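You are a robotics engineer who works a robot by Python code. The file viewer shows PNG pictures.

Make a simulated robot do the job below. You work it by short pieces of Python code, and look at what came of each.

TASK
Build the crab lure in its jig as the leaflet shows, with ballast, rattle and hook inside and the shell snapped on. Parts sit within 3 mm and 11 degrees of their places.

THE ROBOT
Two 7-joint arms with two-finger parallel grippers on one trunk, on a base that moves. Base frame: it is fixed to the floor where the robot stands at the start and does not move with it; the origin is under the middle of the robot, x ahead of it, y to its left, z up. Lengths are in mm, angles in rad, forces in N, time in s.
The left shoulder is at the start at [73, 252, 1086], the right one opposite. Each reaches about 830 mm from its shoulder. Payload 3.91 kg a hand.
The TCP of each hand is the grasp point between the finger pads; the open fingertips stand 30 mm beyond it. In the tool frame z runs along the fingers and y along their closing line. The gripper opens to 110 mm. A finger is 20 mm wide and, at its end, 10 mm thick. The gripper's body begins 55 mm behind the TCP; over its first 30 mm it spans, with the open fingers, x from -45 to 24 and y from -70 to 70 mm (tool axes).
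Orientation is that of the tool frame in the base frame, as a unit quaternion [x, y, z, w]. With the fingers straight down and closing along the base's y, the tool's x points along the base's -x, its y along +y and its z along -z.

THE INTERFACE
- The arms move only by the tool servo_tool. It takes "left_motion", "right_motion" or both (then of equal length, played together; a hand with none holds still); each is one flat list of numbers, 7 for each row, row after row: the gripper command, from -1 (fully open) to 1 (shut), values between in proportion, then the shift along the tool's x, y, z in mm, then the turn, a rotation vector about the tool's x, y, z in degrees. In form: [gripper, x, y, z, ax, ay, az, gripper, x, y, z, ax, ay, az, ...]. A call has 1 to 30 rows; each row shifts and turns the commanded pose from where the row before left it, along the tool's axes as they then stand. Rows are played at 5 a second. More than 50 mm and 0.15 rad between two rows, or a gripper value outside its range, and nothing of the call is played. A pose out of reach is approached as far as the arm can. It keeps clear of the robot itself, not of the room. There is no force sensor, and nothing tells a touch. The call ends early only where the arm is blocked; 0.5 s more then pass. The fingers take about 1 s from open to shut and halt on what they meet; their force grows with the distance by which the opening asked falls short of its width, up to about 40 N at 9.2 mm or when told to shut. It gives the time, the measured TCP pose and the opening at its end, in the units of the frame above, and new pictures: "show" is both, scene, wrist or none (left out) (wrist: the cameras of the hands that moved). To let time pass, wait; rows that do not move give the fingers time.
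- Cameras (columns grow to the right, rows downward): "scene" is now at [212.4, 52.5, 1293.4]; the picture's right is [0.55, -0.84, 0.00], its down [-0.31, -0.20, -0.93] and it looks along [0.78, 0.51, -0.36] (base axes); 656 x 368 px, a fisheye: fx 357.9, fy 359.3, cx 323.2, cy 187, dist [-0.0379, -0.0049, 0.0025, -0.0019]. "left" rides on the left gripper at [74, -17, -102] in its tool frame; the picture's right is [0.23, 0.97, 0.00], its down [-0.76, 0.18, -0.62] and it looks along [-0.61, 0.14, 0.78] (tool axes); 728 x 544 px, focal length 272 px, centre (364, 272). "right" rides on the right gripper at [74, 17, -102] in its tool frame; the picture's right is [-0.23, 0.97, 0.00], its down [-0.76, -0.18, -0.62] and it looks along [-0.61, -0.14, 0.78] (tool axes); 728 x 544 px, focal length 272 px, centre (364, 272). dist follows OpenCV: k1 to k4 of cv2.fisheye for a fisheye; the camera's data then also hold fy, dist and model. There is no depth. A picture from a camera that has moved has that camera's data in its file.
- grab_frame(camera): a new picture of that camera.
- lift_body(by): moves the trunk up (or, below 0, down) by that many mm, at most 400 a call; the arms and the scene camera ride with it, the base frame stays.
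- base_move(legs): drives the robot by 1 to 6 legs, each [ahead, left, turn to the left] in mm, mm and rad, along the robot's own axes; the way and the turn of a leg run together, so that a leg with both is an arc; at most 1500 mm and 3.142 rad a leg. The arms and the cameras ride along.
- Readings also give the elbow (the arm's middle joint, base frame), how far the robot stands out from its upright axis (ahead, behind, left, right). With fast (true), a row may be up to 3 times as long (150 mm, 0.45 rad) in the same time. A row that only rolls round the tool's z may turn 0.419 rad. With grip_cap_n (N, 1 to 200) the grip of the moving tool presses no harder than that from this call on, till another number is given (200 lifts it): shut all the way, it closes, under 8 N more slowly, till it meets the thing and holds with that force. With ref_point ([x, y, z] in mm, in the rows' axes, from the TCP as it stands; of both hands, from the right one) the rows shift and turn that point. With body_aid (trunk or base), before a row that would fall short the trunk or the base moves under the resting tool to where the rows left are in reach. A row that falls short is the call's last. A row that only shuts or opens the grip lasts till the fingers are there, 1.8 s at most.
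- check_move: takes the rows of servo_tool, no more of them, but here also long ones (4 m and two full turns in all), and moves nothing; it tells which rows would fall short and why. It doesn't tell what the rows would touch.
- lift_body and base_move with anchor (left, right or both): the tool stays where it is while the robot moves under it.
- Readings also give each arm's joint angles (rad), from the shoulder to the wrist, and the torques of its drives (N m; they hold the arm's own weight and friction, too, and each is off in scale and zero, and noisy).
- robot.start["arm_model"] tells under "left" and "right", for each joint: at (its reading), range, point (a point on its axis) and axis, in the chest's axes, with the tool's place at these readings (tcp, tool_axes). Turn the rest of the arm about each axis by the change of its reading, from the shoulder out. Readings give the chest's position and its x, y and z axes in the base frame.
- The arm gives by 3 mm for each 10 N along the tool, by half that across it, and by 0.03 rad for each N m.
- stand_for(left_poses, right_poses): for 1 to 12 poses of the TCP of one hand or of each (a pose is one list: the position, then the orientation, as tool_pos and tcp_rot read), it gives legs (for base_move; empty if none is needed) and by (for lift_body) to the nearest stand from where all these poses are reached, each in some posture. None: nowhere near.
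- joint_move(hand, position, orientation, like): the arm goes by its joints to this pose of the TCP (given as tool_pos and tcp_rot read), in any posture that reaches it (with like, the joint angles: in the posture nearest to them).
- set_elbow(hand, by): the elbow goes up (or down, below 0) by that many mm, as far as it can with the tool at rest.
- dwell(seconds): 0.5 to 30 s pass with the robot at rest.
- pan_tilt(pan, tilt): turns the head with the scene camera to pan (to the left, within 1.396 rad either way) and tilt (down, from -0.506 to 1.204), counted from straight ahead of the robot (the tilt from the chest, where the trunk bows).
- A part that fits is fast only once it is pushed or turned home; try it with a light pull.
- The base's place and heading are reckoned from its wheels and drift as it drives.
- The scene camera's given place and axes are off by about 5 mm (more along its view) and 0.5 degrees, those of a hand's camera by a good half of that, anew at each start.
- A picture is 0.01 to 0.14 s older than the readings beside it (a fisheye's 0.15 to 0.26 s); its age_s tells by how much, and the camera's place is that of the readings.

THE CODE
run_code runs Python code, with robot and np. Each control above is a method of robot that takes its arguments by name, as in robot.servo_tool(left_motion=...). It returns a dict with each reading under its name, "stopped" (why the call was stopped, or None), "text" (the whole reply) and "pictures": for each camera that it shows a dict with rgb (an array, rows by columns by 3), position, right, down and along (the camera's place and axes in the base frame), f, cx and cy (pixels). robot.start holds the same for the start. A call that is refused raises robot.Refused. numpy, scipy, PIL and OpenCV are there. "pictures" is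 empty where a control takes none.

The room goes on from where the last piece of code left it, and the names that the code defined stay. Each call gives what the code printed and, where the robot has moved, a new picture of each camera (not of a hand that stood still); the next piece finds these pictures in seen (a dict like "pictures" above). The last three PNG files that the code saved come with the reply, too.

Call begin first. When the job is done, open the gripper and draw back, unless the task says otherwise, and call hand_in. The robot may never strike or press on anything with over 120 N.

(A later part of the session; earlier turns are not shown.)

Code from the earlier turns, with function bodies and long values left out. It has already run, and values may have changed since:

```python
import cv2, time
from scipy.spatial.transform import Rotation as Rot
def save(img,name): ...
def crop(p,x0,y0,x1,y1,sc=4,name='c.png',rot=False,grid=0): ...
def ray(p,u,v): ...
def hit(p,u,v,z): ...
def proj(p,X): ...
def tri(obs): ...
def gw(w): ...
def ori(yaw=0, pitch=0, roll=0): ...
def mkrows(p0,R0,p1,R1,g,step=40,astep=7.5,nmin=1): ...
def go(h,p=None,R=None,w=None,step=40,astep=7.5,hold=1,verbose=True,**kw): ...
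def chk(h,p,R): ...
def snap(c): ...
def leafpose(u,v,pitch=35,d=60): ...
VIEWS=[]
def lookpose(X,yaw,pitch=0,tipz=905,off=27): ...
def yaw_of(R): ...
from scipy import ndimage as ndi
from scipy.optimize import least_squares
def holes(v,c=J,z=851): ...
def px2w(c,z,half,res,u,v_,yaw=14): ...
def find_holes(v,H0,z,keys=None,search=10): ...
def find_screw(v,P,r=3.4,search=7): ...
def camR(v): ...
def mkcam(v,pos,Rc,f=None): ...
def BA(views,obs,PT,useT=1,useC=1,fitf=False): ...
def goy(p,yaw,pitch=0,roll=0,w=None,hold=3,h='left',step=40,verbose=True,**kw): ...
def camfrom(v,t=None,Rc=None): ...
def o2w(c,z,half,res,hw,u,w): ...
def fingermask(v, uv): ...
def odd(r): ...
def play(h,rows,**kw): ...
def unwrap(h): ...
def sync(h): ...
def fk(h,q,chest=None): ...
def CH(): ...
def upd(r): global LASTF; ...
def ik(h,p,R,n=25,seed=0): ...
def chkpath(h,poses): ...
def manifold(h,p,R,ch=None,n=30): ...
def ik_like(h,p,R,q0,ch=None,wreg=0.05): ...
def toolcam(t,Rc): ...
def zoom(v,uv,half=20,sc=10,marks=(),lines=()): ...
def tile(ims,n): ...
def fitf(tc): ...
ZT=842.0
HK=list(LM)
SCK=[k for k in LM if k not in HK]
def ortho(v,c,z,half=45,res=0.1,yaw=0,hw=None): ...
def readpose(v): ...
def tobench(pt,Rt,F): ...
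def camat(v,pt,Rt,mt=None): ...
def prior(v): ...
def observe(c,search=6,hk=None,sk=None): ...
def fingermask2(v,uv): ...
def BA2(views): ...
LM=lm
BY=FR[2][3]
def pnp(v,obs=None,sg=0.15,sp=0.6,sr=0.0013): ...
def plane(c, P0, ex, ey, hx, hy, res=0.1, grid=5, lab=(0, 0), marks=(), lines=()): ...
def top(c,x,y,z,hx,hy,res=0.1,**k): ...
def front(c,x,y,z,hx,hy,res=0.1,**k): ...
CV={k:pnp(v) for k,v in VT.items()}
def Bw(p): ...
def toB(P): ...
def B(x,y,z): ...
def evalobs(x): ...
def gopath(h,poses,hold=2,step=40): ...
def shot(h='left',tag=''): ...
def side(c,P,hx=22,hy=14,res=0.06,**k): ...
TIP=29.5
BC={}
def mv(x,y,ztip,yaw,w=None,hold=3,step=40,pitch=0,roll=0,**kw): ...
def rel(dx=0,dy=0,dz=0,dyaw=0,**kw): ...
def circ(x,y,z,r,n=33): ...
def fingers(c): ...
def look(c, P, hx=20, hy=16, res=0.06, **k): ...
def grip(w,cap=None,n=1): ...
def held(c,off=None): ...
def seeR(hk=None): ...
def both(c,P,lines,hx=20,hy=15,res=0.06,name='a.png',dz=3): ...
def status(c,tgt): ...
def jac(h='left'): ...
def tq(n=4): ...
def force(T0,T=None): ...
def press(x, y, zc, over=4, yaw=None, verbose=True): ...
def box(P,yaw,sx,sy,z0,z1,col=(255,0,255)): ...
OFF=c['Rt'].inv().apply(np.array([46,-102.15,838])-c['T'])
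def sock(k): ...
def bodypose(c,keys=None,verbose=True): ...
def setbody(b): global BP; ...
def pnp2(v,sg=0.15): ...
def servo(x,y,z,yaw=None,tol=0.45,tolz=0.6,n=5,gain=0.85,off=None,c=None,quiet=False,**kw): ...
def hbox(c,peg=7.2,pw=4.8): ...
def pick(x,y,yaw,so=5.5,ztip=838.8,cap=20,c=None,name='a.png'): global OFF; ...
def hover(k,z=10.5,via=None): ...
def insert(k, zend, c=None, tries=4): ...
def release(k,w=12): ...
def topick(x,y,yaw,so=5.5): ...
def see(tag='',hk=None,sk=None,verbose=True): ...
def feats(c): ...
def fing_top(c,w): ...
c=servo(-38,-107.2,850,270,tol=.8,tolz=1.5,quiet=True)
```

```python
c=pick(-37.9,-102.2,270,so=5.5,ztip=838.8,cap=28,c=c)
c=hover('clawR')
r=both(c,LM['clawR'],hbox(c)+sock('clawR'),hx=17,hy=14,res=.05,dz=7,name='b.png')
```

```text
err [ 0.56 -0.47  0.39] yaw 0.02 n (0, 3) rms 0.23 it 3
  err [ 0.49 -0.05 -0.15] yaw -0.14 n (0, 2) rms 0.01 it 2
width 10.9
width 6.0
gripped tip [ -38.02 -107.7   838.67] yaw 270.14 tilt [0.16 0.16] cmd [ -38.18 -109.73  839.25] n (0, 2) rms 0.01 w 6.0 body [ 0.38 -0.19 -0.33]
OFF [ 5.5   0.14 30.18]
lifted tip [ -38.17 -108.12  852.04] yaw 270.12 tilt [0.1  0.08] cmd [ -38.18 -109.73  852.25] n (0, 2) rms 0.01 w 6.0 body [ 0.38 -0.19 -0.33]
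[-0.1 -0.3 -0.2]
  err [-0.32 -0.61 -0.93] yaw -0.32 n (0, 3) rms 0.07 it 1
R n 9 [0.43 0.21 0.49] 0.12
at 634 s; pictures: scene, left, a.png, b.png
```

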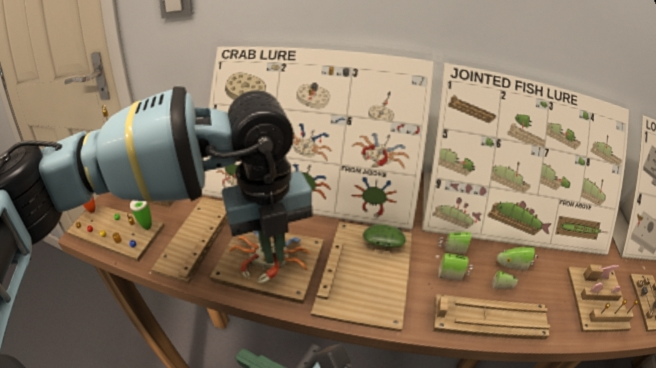

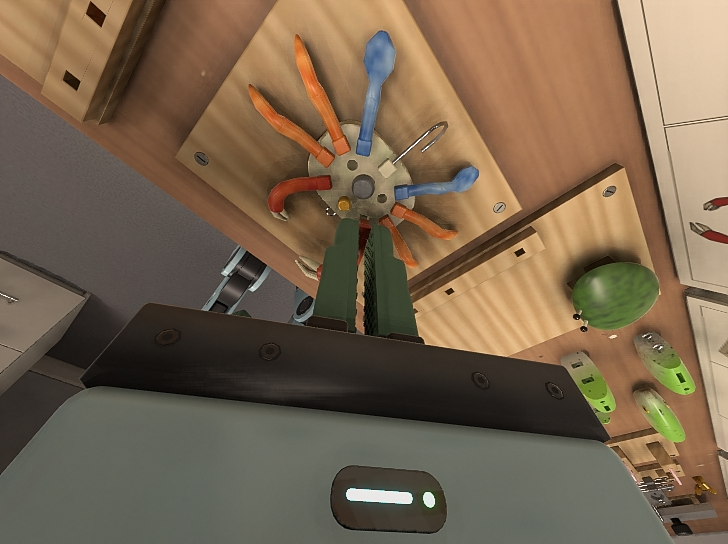

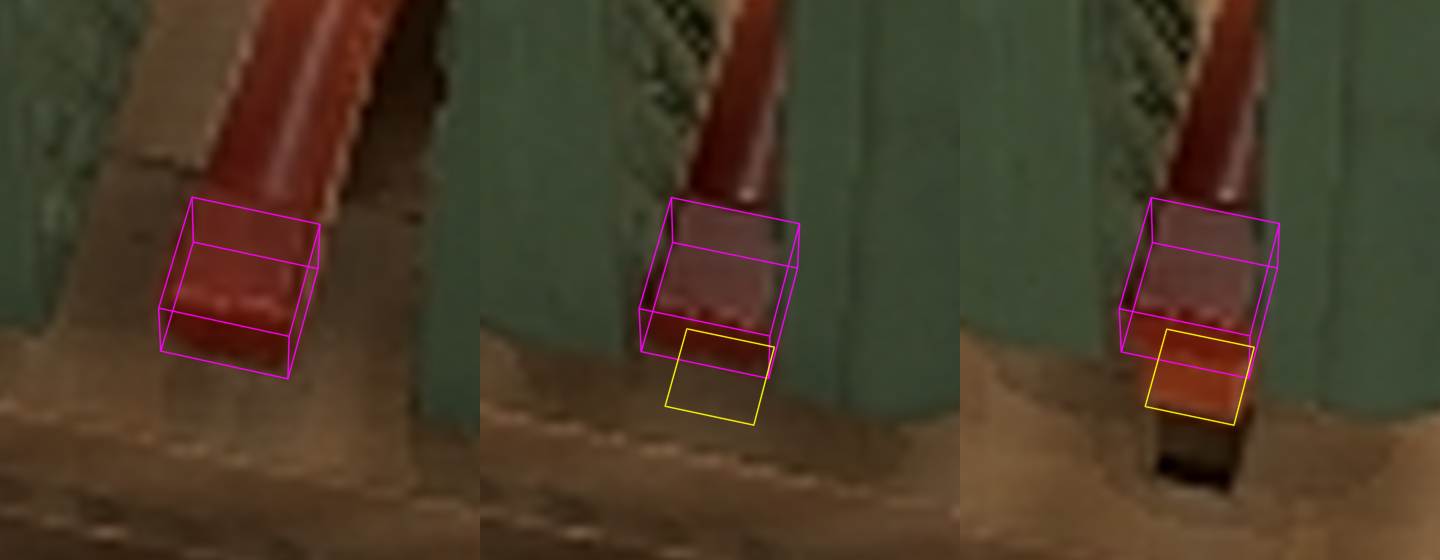

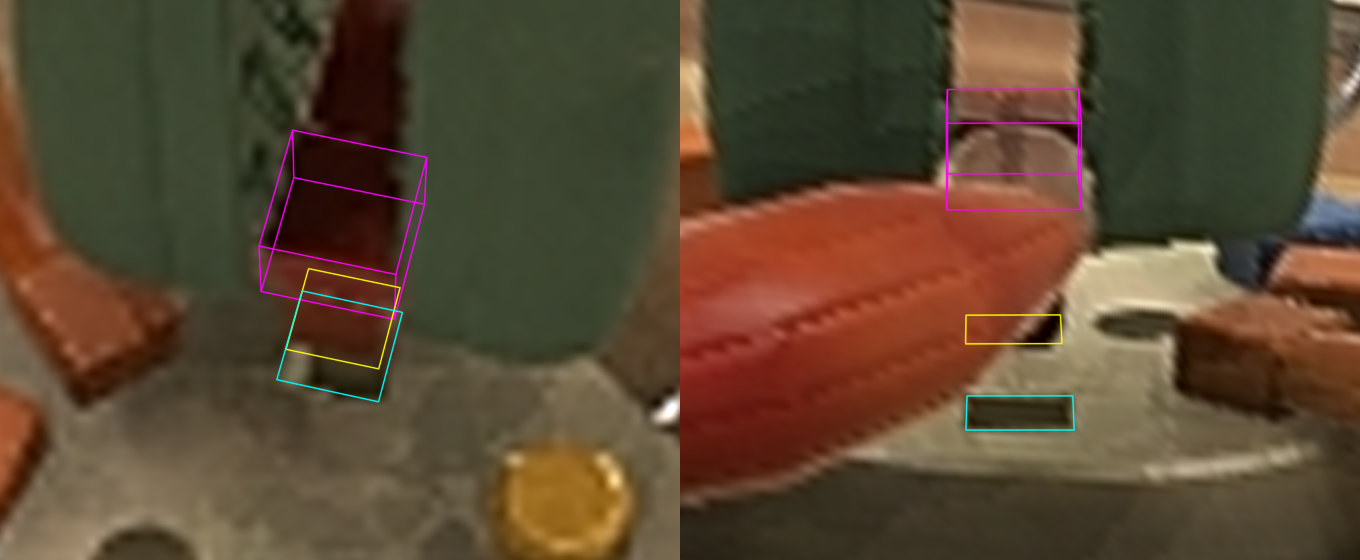

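```python
import inspect
def observe(c,search=6,hk=None,sk=None):
    o={}
    ks=[k for k in (HK if hk is None else hk) if not fingermask2(c,proj(c,LM[k])[0])]
    if len(ks)>=2:
        f=find_holes(c,{k:LM[k] for k in HK},ZT,ks,search=search)
        for k in ks:
            A0={'ballast':126,'rattle':43,'pinL':21.5,'pinR':21.5}.get(k,27)
            if 0.8<f[k][1]/A0<1.2: o[k]=f[k][0]
    for k in (SCK if sk is None else sk):
        uv=proj(c,LM[k])[0]
        if fingermask2(c,uv) or (LM[k]-c['position'])@c['along']<20: continue
        try:
            uv,ok,_=find_screw(c,LM[k],search=search)
            if ok:o[k]=uv
        except Exception as e: pass
    return o
OFF[0]+=0.2
c=insert('clawR',3.2)
save(release('clawR',10.5),'c.png')
mv(10,0,900,180,w=70,hold=4); c=see('overview')
r=seeR(); save(top(c,0,0,845,75,70,0.12,grid=0),'a.png'); save(side(r,(0,0,846),50,22,0.07),'b.png')
```

```text
err [ 0.38 -0.26 -0.12] yaw -0.32 n (2, 3) rms 0.09 it 2
try 0 rel [ 0.11 -0.12  4.55] lag -0.25 F [0.2 0.2 0. ]
   rel [ 0.27 -0.08  3.23] lag -0.22 F [ 0.3  0.1 -0.5]
width 10.1
released tip [-17.4  -17.11 880.38] yaw 215.0 tilt [-0.1  -0.22] cmd [-17.47 -19.53 880.69] n (2, 3) rms 0.04 w 10.1 body [-0.24  0.35 -1.13]
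overview tip [ 10.19   1.43 899.75] yaw 180.38 tilt [ 0.08 -0.13] cmd [ 10   0 900] n (2, 4) rms 0.04 w 69.9 body [-0.08  0.31 -1.12]
at 644 s; pictures: scene, left, c.png, a.png, b.png
```

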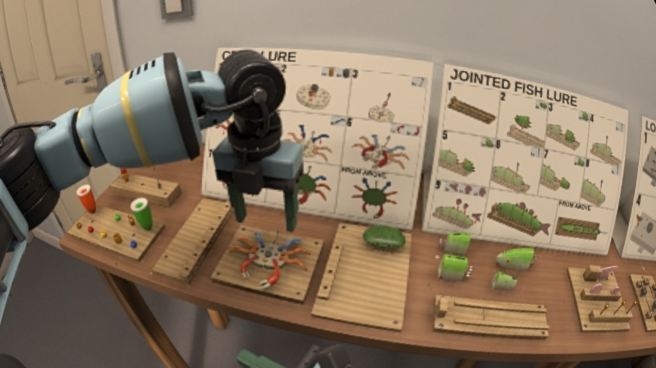

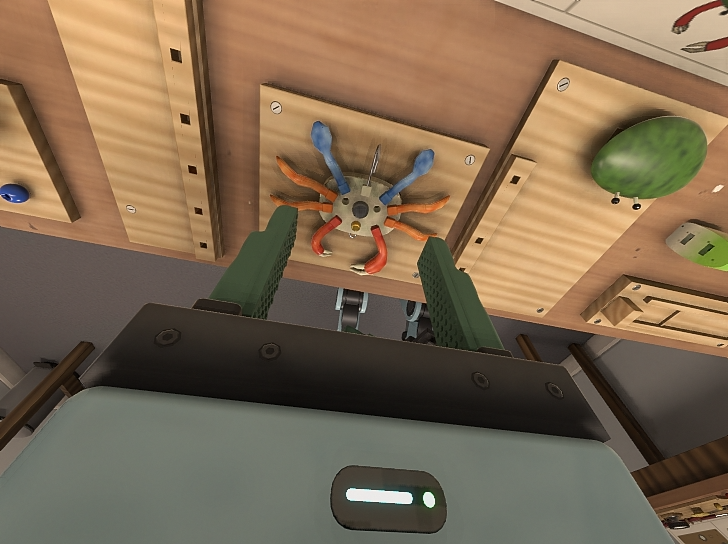

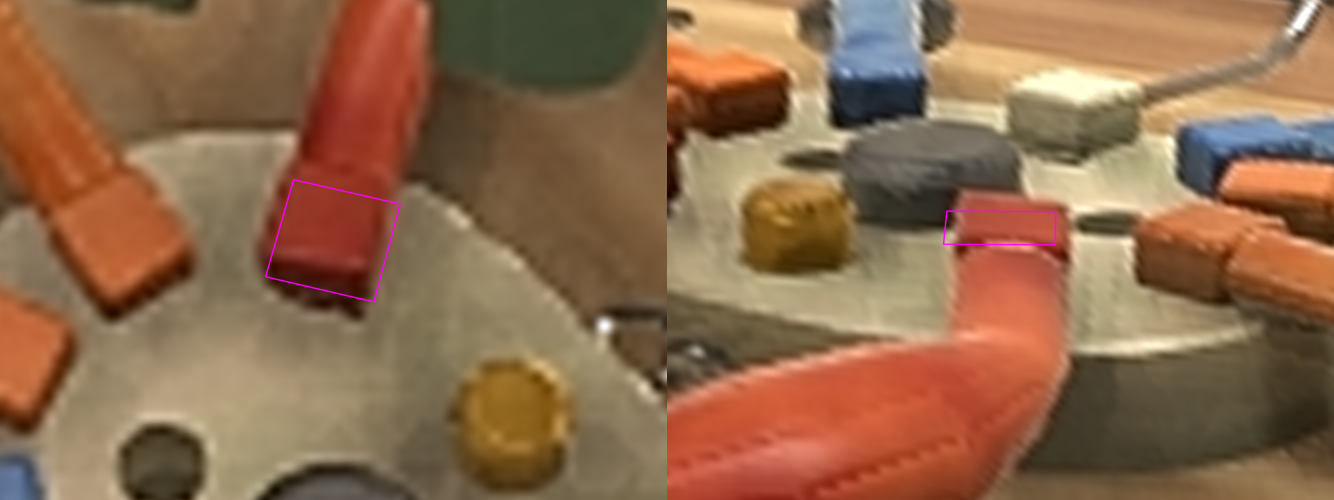

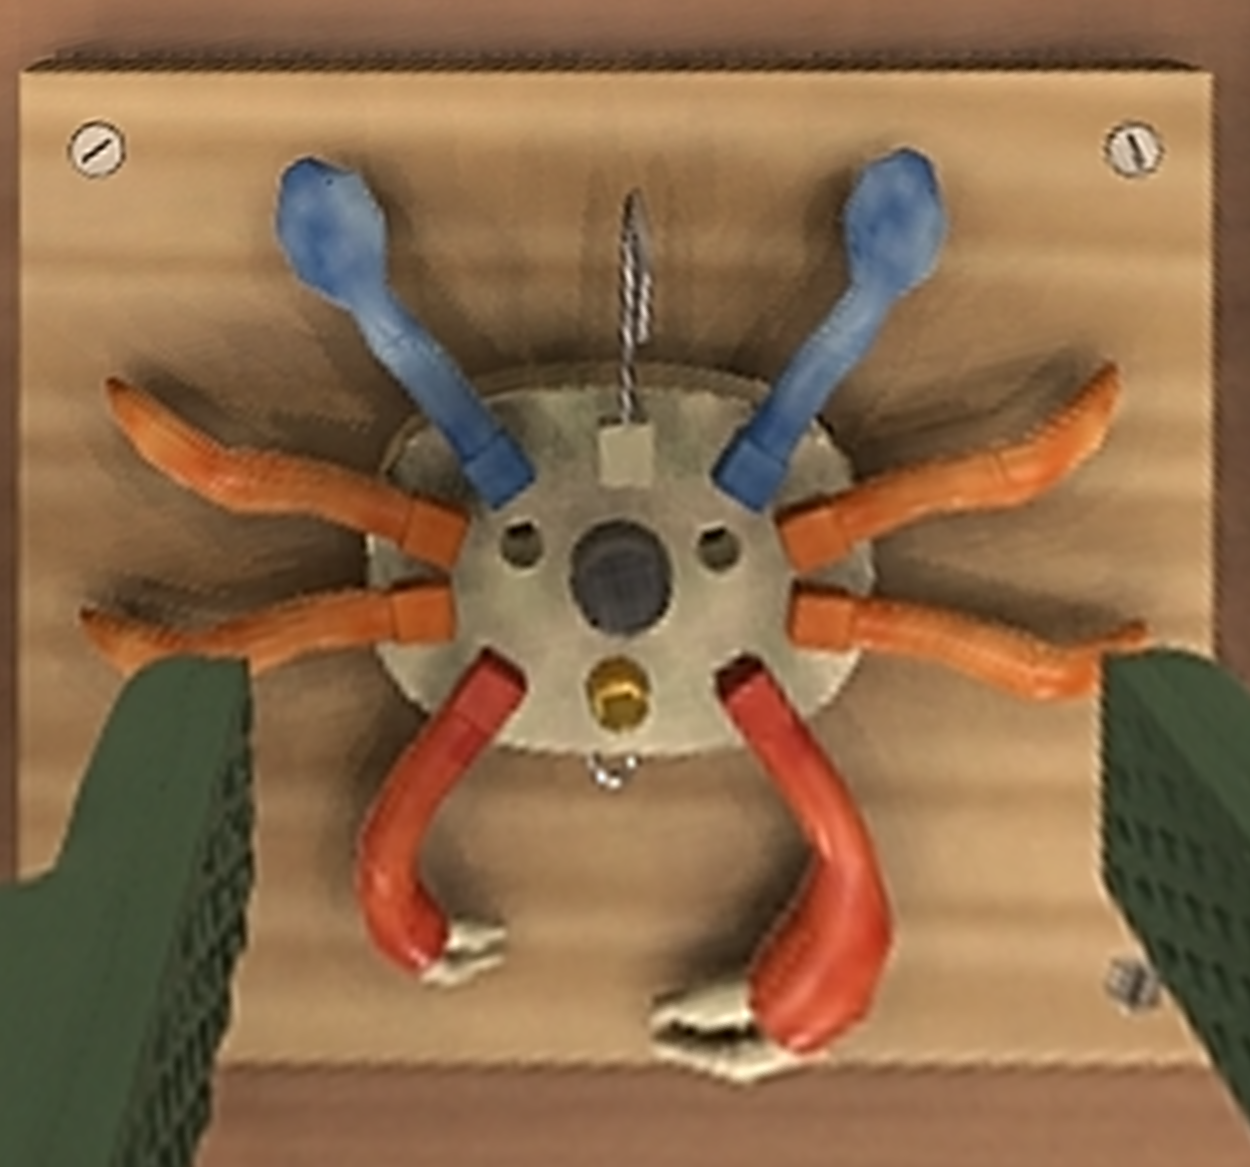

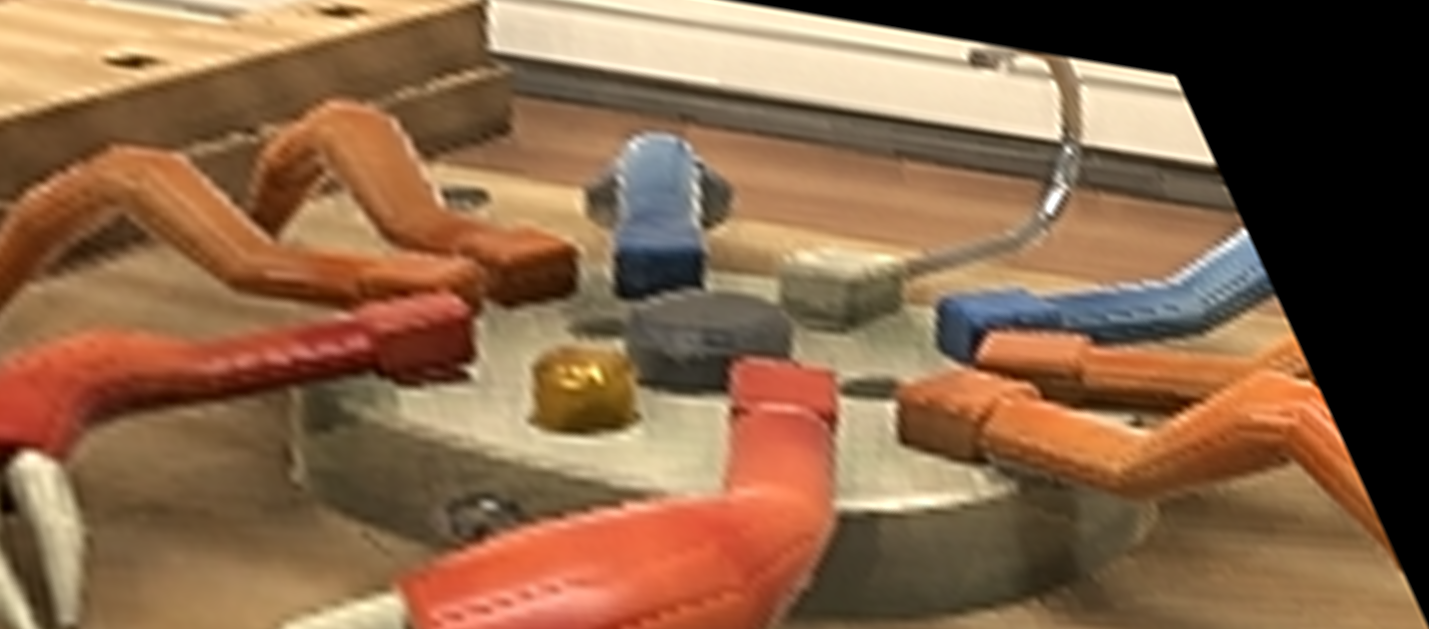

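```python
grip(0,15,2)
for y in (-13,13):
    mv(-13,y,866,180,hold=0); mv(-13,y,853,180,step=10); c=press(-13,y,846,3.5); rel(dz=18,step=6,hold=0)
mv(0,0,895,180,w=95,hold=3); c=see(); r=seeR(); save(side(r,(0,0,846),50,22,0.07),'b.png')
SV=[]
for x,y,z,yaw in [(70,-172,885,180),(78,-165,885,270),(85,-165,885,90),(92,-172,880,0)]:
    n,tx=chkpath('left',[(B(x,y,z+TIP),ori(yaw+BY))]) if abs(yaw-BC['yaw'])<170 else (0,'')
    print(x,y,yaw,tx)
```

```text
width 0.0
  err [ 1.49 -1.64 -2.65] yaw 0 n (2, 5) rms 0.17 it 0
  err [-0.58 -0.83 -0.2 ] yaw 0 n (2, 6) rms 0.16 it 1
pressed tip [-12.37 -12.07 845.77] yaw 180.4 tilt [ 0.25 -0.07] cmd [-11.74 -14.4  843.05] n (1, 6) rms 0.11 w 0.0 body [-0.11  0.22 -1.15]
  F [-0.8  1.   6.3]
  err [ 0.28 -1.82 -3.45] yaw 0 n (2, 6) rms 0.21 it 0
  err [ 0.17 -0.77  0.02] yaw 0 n (2, 6) rms 0.19 it 1
pressed tip [-13.43  13.19 845.7 ] yaw 180.42 tilt [ 0.29 -0.08] cmd [-12.76  11.46 842.59] n (2, 6) rms 0.13 w 0.0 body [-0.32  0.18 -0.75]
  F [-1.5  0.8  9.7]
 tip [  0.23   3.33 894.1 ] yaw 180.38 tilt [ 0.19 -0.05] cmd [  0   0 895] n (2, 5) rms 0.13 w 94.5 body [-0.38  0.39 -0.56]
70 -172 180 every row is in reach
78 -165 270 every row is in reach
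85 -165 90 every row is in reach
92 -172 0
at 663 s; pictures: scene, left, b.png
```

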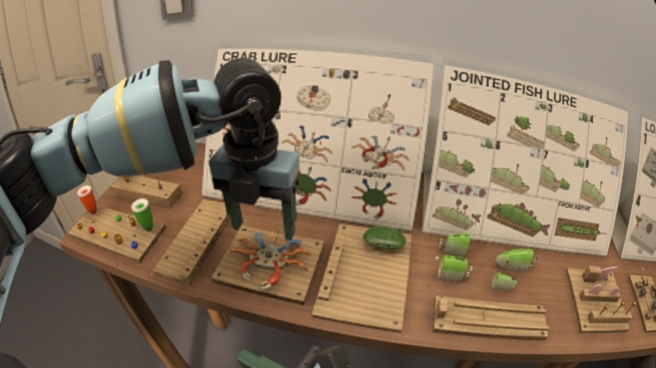

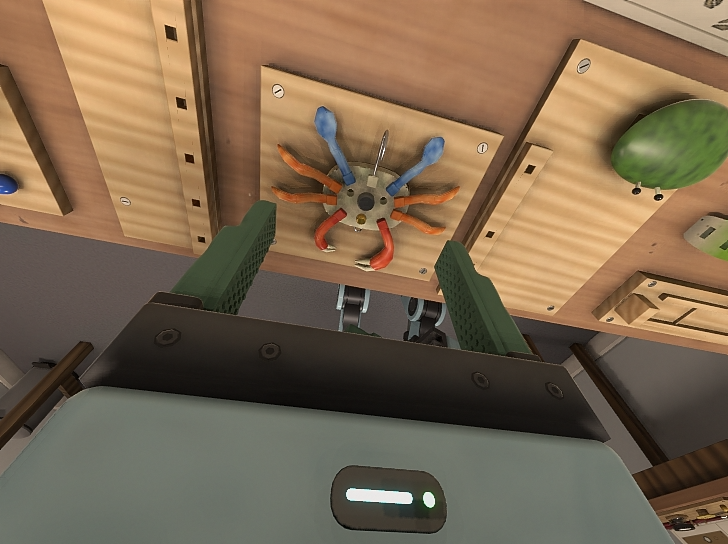

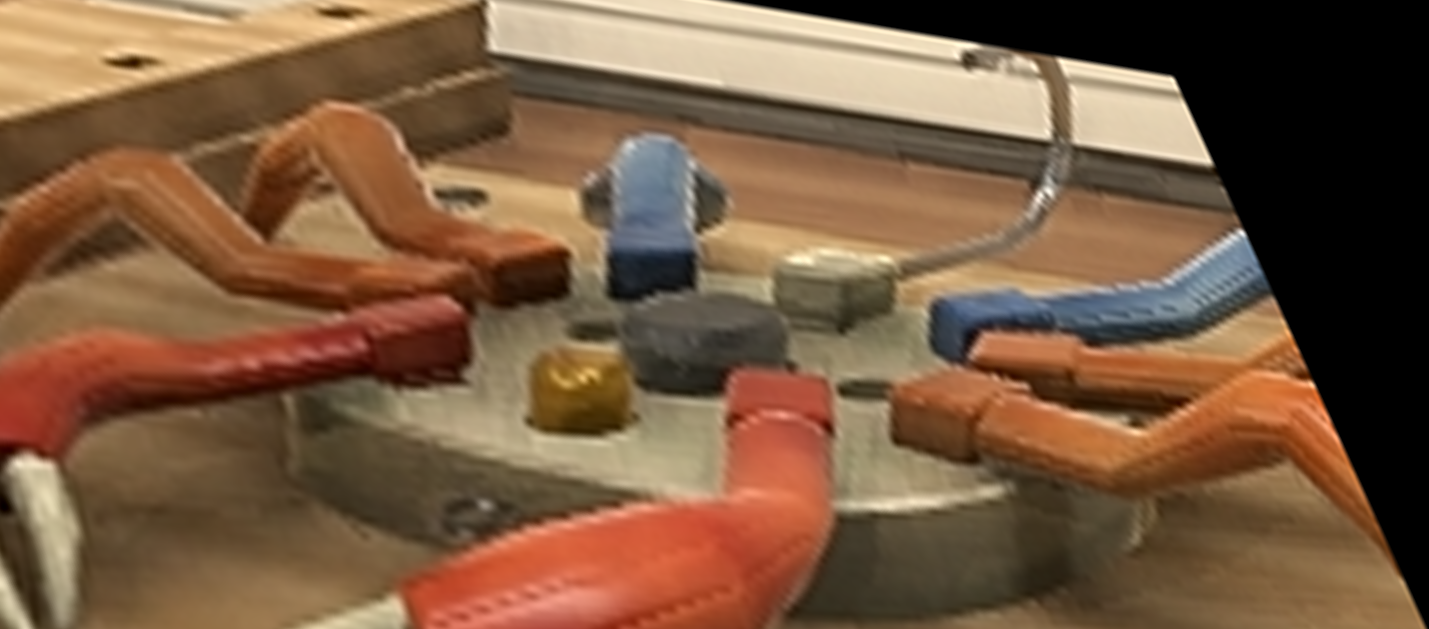

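```python
mv(60,-150,900,90,hold=0); mv(70,-170,885,90,w=95,hold=5); SV.append(see('sh90'))
mv(88,-175,880,0,hold=5); SV.append(see('sh0'))
def shellmask(c,C=(78,-175.5,848)):
    a=c['rgb'].astype(np.float32); sc=4; u=proj(c,C)[0]; x0=int(max(0,u[0]-110));y0=int(max(0,u[1]-90))
    sub=cv2.resize(a[y0:y0+180,x0:x0+220],None,fx=sc,fy=sc,interpolation=cv2.INTER_CUBIC)
    return sub,x0,y0,sc
def shellpts(p):
    x,y,z,yaw,a,b,c1,c2=p; th,ph=np.meshgrid(np.linspace(0,2*np.pi,120),np.linspace(-np.pi/2,np.pi/2,41))
    P=np.stack([a*np.cos(ph)*np.cos(th),b*np.cos(ph)*np.sin(th),np.where(ph>0,c1,c2)*np.sin(ph)],-1).reshape(-1,3)
    return Rot.from_euler('z',yaw,degrees=True).apply(P)+[x,y,z]
def hull(c,p):
    uv=proj(c,shellpts(p)).astype(np.float32); h=cv2.convexHull(uv)[:,0]; return np.vstack([h,h[:1]])
SP=np.array([78,-175.5,845,0,26.5,37,12,2.])
SVS=SV+[CV[k] for k in ['s30,-140,925,11,-15','c40','r-10,-150,925,20,62','r-30,-90,925,50,62','r-30,-130,935,40,30','rprof1']]+[pnp2(v) for v in VIEWS if v['tag']=='overview']
save(tile([zoom(c,proj(c,SP[:3])[0],75,3,lines=[hull(c,SP)]) for c in SVS],3),'a.png')
```

```text
sh90 tip [  70.12 -167.05  886.43] yaw 90.33 tilt [-0.18 -0.03] cmd [  70 -170  885] n (0, 3) rms 0.19 w 94.5 body [-0.38  0.39 -0.56]
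sh0 tip [  89.17 -172.35  879.77] yaw 0.39 tilt [-0.16  0.1 ] cmd [  88 -175  880] n (1, 2) rms 0.07 w 94.5 body [-0.38  0.39 -0.56]
at 671 s; pictures: scene, left, a.png
```

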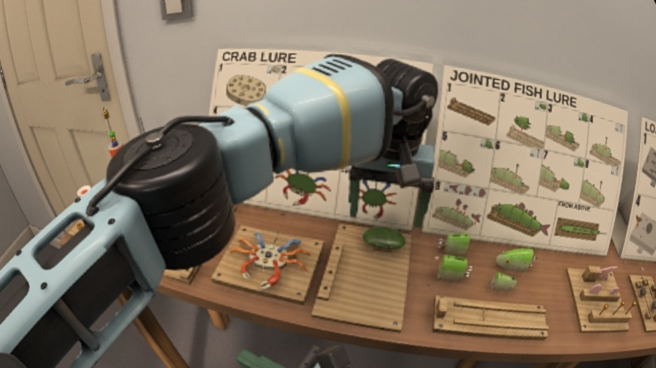

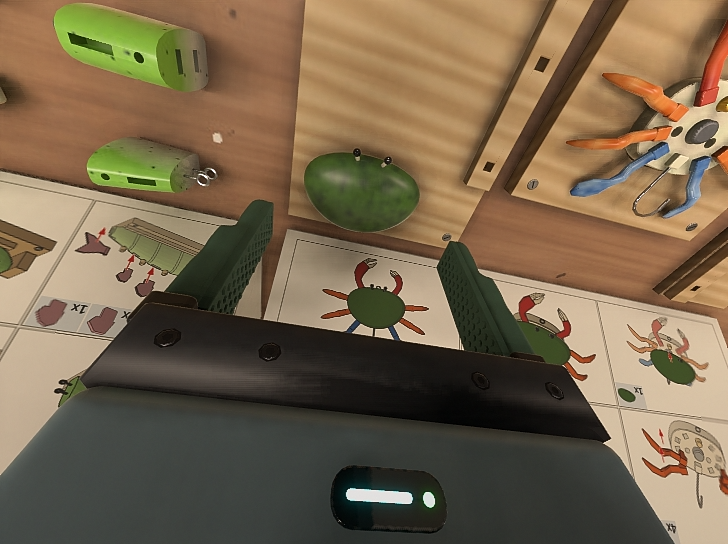

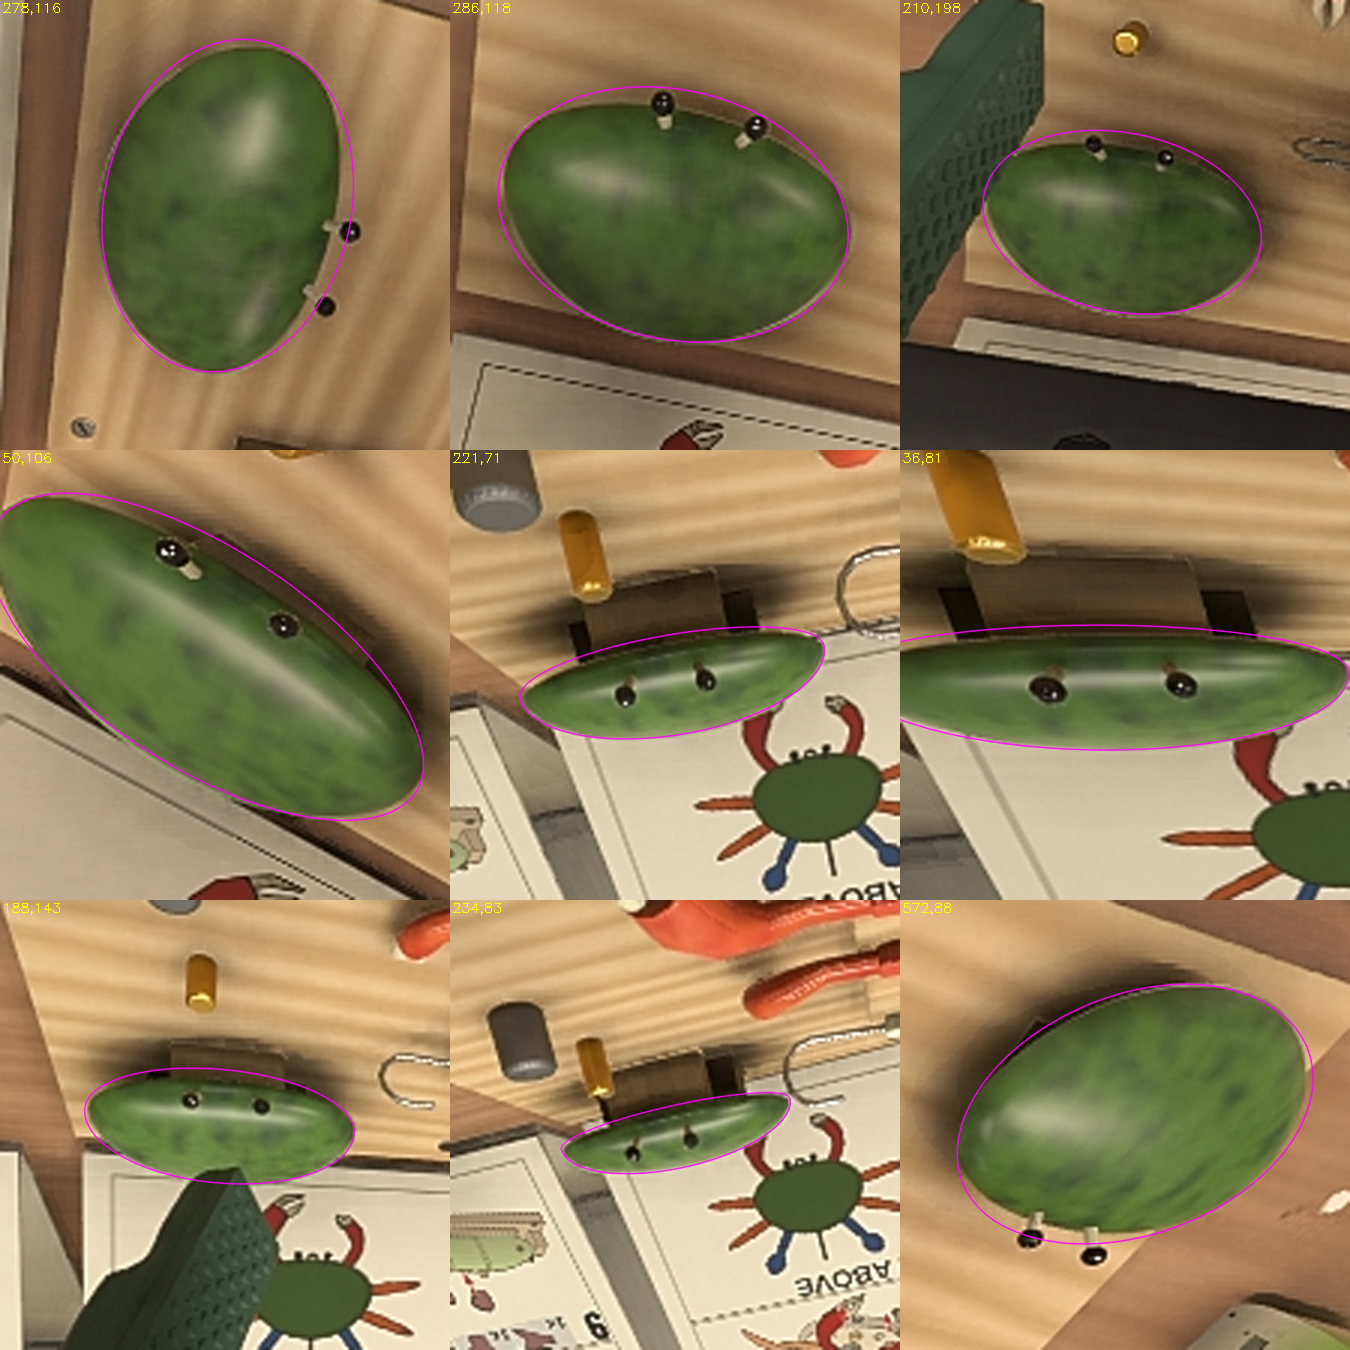

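```python
def shellpts(p):
    x,y,z,yaw,af,ab,b,c1,c2=p; th,ph=np.meshgrid(np.linspace(0,2*np.pi,120),np.linspace(-np.pi/2,np.pi/2,41))
    P=np.stack([np.where(np.cos(th)>0,ab,af)*np.cos(ph)*np.cos(th),b*np.cos(ph)*np.sin(th),np.where(ph>0,c1,c2)*np.sin(ph)],-1).reshape(-1,3)
    return Rot.from_euler('z',yaw,degrees=True).apply(P)+[x,y,z]
def shelledges(c,p,rng=5):
    h=hull(c,p); L=np.r_[0,np.cumsum(np.linalg.norm(np.diff(h,axis=0),axis=1))]; s=np.linspace(0,L[-1],70,endpoint=False)
    at=lambda s:np.stack([np.interp(s%L[-1],L,h[:,0]),np.interp(s%L[-1],L,h[:,1])],1)
    q=at(s); tn=at(s+2)-at(s-2); tn/=np.linalg.norm(tn,axis=1)[:,None]; n=np.stack([tn[:,1],-tn[:,0]],1); n*=np.sign(((q-q.mean(0))*n).sum(1))[:,None]
    a=c['rgb'].astype(np.float32); g=(a[...,1]-a[...,0]); ts=np.arange(-rng-2,rng+2.01,.2); out=[]
    for qi,ni in zip(q,n):
        pts=(qi+ts[:,None]*ni).astype(np.float32); pr=cv2.remap(g,pts[None,:,0],pts[None,:,1],cv2.INTER_LINEAR)[0]
        lo=np.median(pr[-10:]); hi=np.median(pr[:10])
        if hi<8 or lo>-12: continue
        i=np.where(pr>(hi+lo)/2)[0].max()
        if 5<i<len(ts)-8: out.append((qi+ts[i]*ni+0.1*ni,ni))
    return out
def fitshell(cs,p0,free):
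    p=p0.copy()
    for it in range(2):
        E=[shelledges(c,p,5 if it==0 else 3) for c in cs]
        def f(x):
            pp=p.copy(); pp[free]=x; P=shellpts(pp); r=[]
            for c,e in zip(cs,E):
                if not e: continue
                uv=proj(c,P); Q=np.array([a for a,b in e]); N=np.array([b for a,b in e]); r.append((uv@N.T).max(0)-(Q*N).sum(1))
            return np.concatenate(r)
        s=least_squares(f,p[free],loss='cauchy',f_scale=.5,diff_step=None,x_scale=1); p[free]=s.x
    print(p.round(2),'n',len(s.fun),'med',np.median(np.abs(s.fun)).round(2)); return p
SP=fitshell(SVS,np.array([77,-175.3,845.5,0,22,27.5,36.8,12,2.]),list(range(9)))
def eyes(c,guess):
    out=[]
    for P in guess:
        u=proj(c,P)[0]; a=c['rgb'].astype(np.float32); x0=int(u[0])-9;y0=int(u[1])-9
        sub=cv2.resize(a[y0:y0+19,x0:x0+19],None,fx=8,fy=8,interpolation=cv2.INTER_CUBIC)
        m=(sub[...,1]<55)&(np.abs(sub[...,1]-sub[...,0])<14)&(np.abs(sub[...,2]-sub[...,0])<22); m=ndi.binary_fill_holes(ndi.binary_closing(m,iterations=3)); m=ndi.binary_opening(m,iterations=6)
        lab,n=ndi.label(m)
        if n==0: out.append(None); continue
        cs=[np.array(ndi.center_of_mass(lab==i+1)) for i in range(n)]; i=int(np.argmin([np.linalg.norm(x-76) for x in cs]))
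        hh=cv2.convexHull(np.argwhere(lab==i+1)[:,::-1].astype(np.int32)); M=cv2.moments(hh)
        out.append(np.array([x0+(M['m10']/M['m00']+.5)/8-.5,y0+(M['m01']/M['m00']+.5)/8-.5]))
    return out
g0=[tri([(SV[0],278+350/3,116+231/3),(SV[1],286+212/3,118+104/3)])[0],tri([(SV[0],278+325/3,116+306/3),(SV[1],286+306/3,118+129/3)])[0]]; print(g0)
EY=[]
for j in range(2):
    ob=[(c,*e[j]) for c,e in [(c,eyes(c,g0)) for c in SVS] if e[j] is not None]; X,e=tri(ob); print(X.round(2),e); EY.append(X)
save(tile([zoom(c,proj(c,SP[:3])[0],75,3,lines=[hull(c,SP)],marks=proj(c,EY)) for c in SVS],3),'a.png')
```

```text
[  74.1  -175.12  845.61    0.2    18.88   30.71   36.35   11.47    0.56] n 549 med 0.28
[array([  52.9528182 , -183.75732525,  853.99153042]), array([  53.06397412, -165.97455769,  853.97253557])]
[  53.19 -183.98  854.49] [[0.2, 0.2], [-0.5, 0.4], [-0.0, 0.1], [0.6, 0.3], [-0.2, -0.5], [-1.6, -0.4], [1.0, -0.5], [0.2, 0.6], [0.9, 0.1]]
[  53.25 -166.29  854.63] [[0.4, 0.4], [-0.1, 0.6], [0.6, 0.3], [0.6, 0.3], [-0.1, -0.4], [-0.9, 0.0], [-0.0, -0.1], [-0.2, -0.2], [0.8, 0.2]]
at 671 s; pictures: a.png
```

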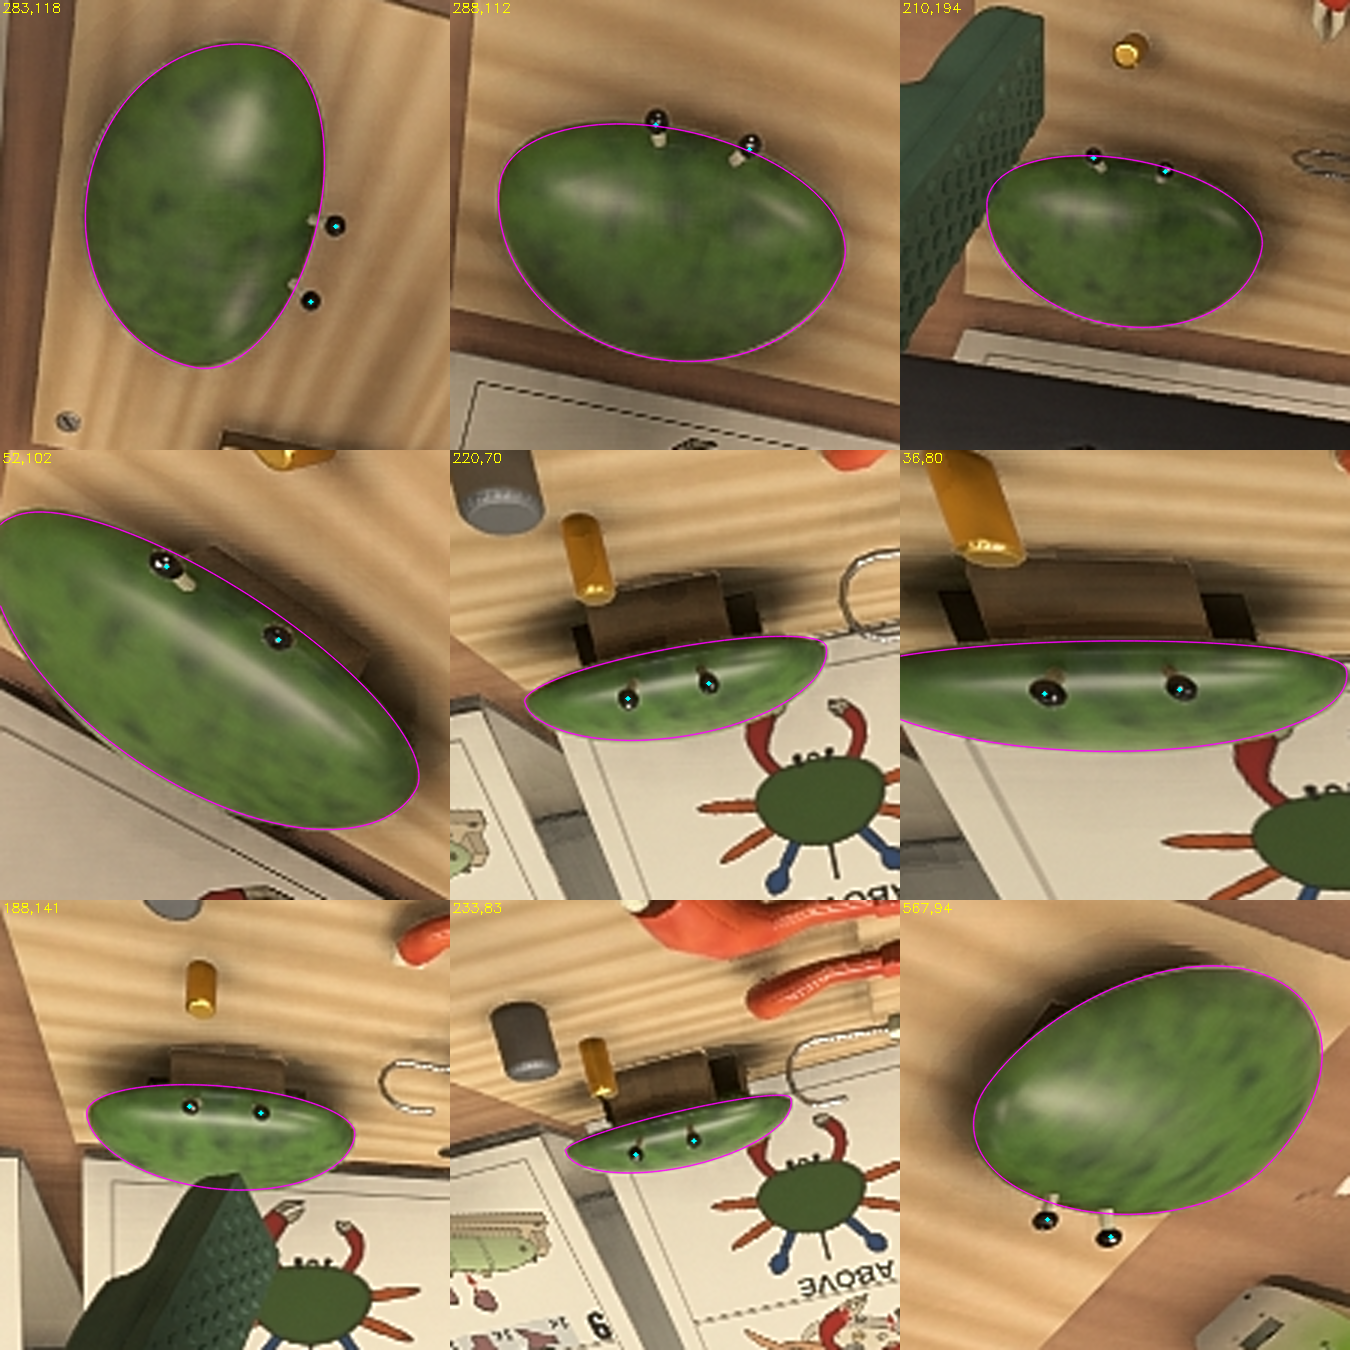

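```python
mv(75,-177,862,0,w=86,hold=4,step=15)
c=servo(76,-175.1,858,0.2,tol=.8,tolz=1.5,quiet=True)
c=servo(76,-175.1,846,0.2,tol=.7,tolz=1.0,c=c,quiet=True)
c=servo(76,-175.1,842.4,0.2,tol=.55,tolz=.45,n=8,c=c,quiet=True)
save(zoom(c,proj(c,SP[:3])[0],100,5,lines=[hull(c,SP)]+[(proj(c,L),col) for L,col in fingers(c)],marks=proj(c,EY)),'a.png')
print(c['obs'].keys(),c['d'])
```

```text
err [-0.35  0.13 -0.57] yaw -0.25 n (0, 2) rms 0.04 it 1
  err [-0.18  0.04 -0.25] yaw -0.3 n (0, 1) rms 0.01 it 3
  err [1.02 0.72 0.61] yaw -0.32 n (0, 1) rms 0.0 it 8
dict_keys(['sBR']) [0.09002133 0.0998383  0.12611528]
at 683 s; pictures: scene, left, a.png
```

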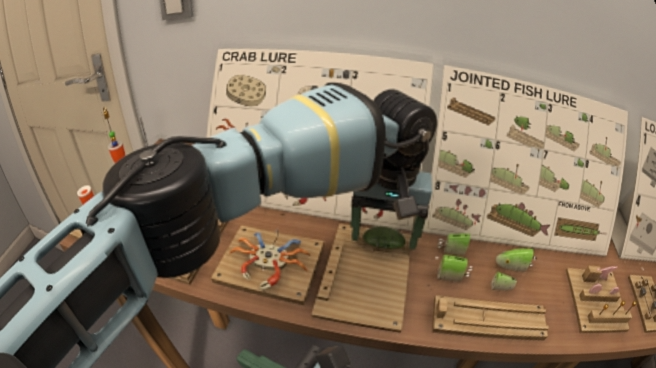

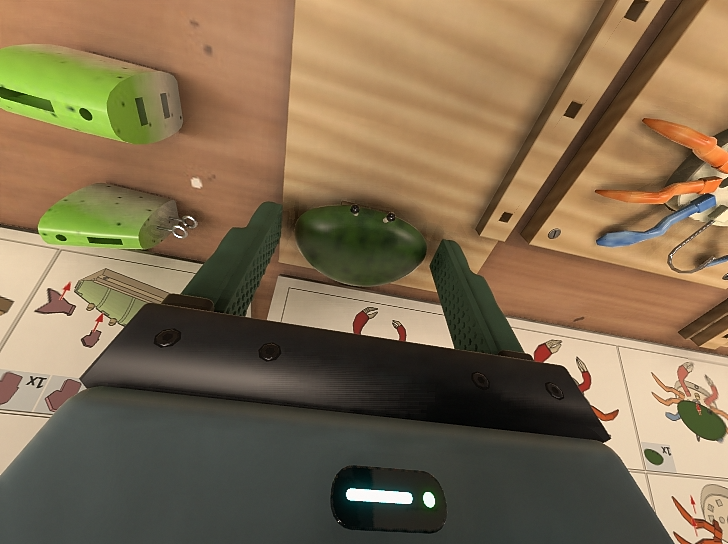

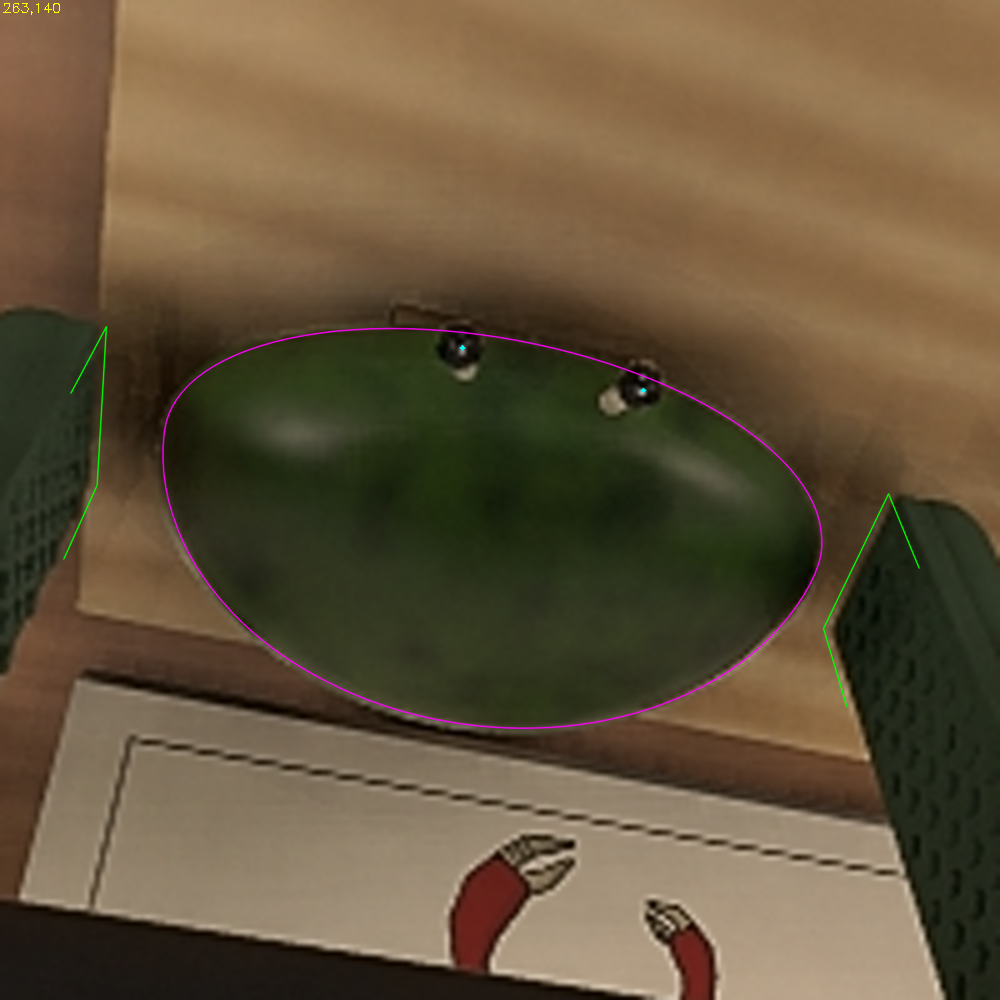

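```python
def shellrel(c,p0=None):
    p=fitshell([c],SP if p0 is None else p0,[0,1,2,3]); return p
p=shellrel(c); d=np.array([76,-175.1,842.5])-(c['tip']-(p[:3]-SP[:3])); print(d)
rel(*d); c=see(); p=shellrel(c); print('tip rel to shell model',(c['tip']-(p[:3]-SP[:3])).round(2))
grip(76); grip(0,25,3); c=see('gripped'); p=shellrel(c)
CG=c; PG=p
a=zoom(c,proj(c,SP[:3])[0],90,4,lines=[hull(c,p)],marks=proj(c,EY))
T0=tq(2); rel(dz=6,step=2); print(force(T0,tq(2)).round(1)); rel(dz=22,step=5); c=see('lifted')
def tool(c,P): return c['Rt'].inv().apply(np.array(P)-c['T'])
def world(c,P): return c['T']+c['Rt'].apply(P)
SOFF=tool(CG,PG[:3]); SYAW=PG[3]-CG['yaw']; print(SOFF,SYAW)
def shellnow(c): 
    p=SP.copy(); p[:3]=world(c,SOFF); p[3]=c['yaw']+SYAW; return p
b=zoom(c,proj(c,shellnow(c)[:3])[0],90,4,lines=[hull(c,shellnow(c))],marks=proj(c,world(c,tool(CG,EY))))
save(np.hstack([a,b]),'a.png')
```

```text
[  73.4  -176.19  847.36    0.87   18.88   30.71   36.35   11.47    0.56] n 17 med 0.19
[ 0.32543858 -0.34420966  2.45676156]
 tip [  74.87 -175.88  843.97] yaw 0.47 tilt [-0.18  0.12] cmd [  74.07 -178.4   843.93] n (0, 1) rms 0.01 w 85.9 body [-0.38  0.39 -0.56]
[  73.81 -175.77  846.26    0.38   18.88   30.71   36.35   11.47    0.56] n 31 med 0.2
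tip rel to shell model [  75.16 -175.23  843.33]
width 75.7
width 70.8
gripped tip [  74.9  -175.79  843.95] yaw 0.47 tilt [-0.18  0.12] cmd [  74.07 -178.4   843.93] n (0, 1) rms 0.01 w 70.8 body [-0.38  0.39 -0.56]
[  72.47 -176.83  849.49    0.88   18.88   30.71   36.35   11.47    0.56] n 21 med 0.09
[ 0.1 -0.4  0.6]
lifted tip [  75.21 -176.5   872.36] yaw 0.44 tilt [-0.2   0.11] cmd [  74.07 -178.4   871.93] n (1, 2) rms 0.06 w 70.8 body [-0.38  0.39 -0.56]
[ 2.45559462 -1.00934708 23.95983363] 0.40897551064789794
at 691 s; pictures: scene, left, a.png
```

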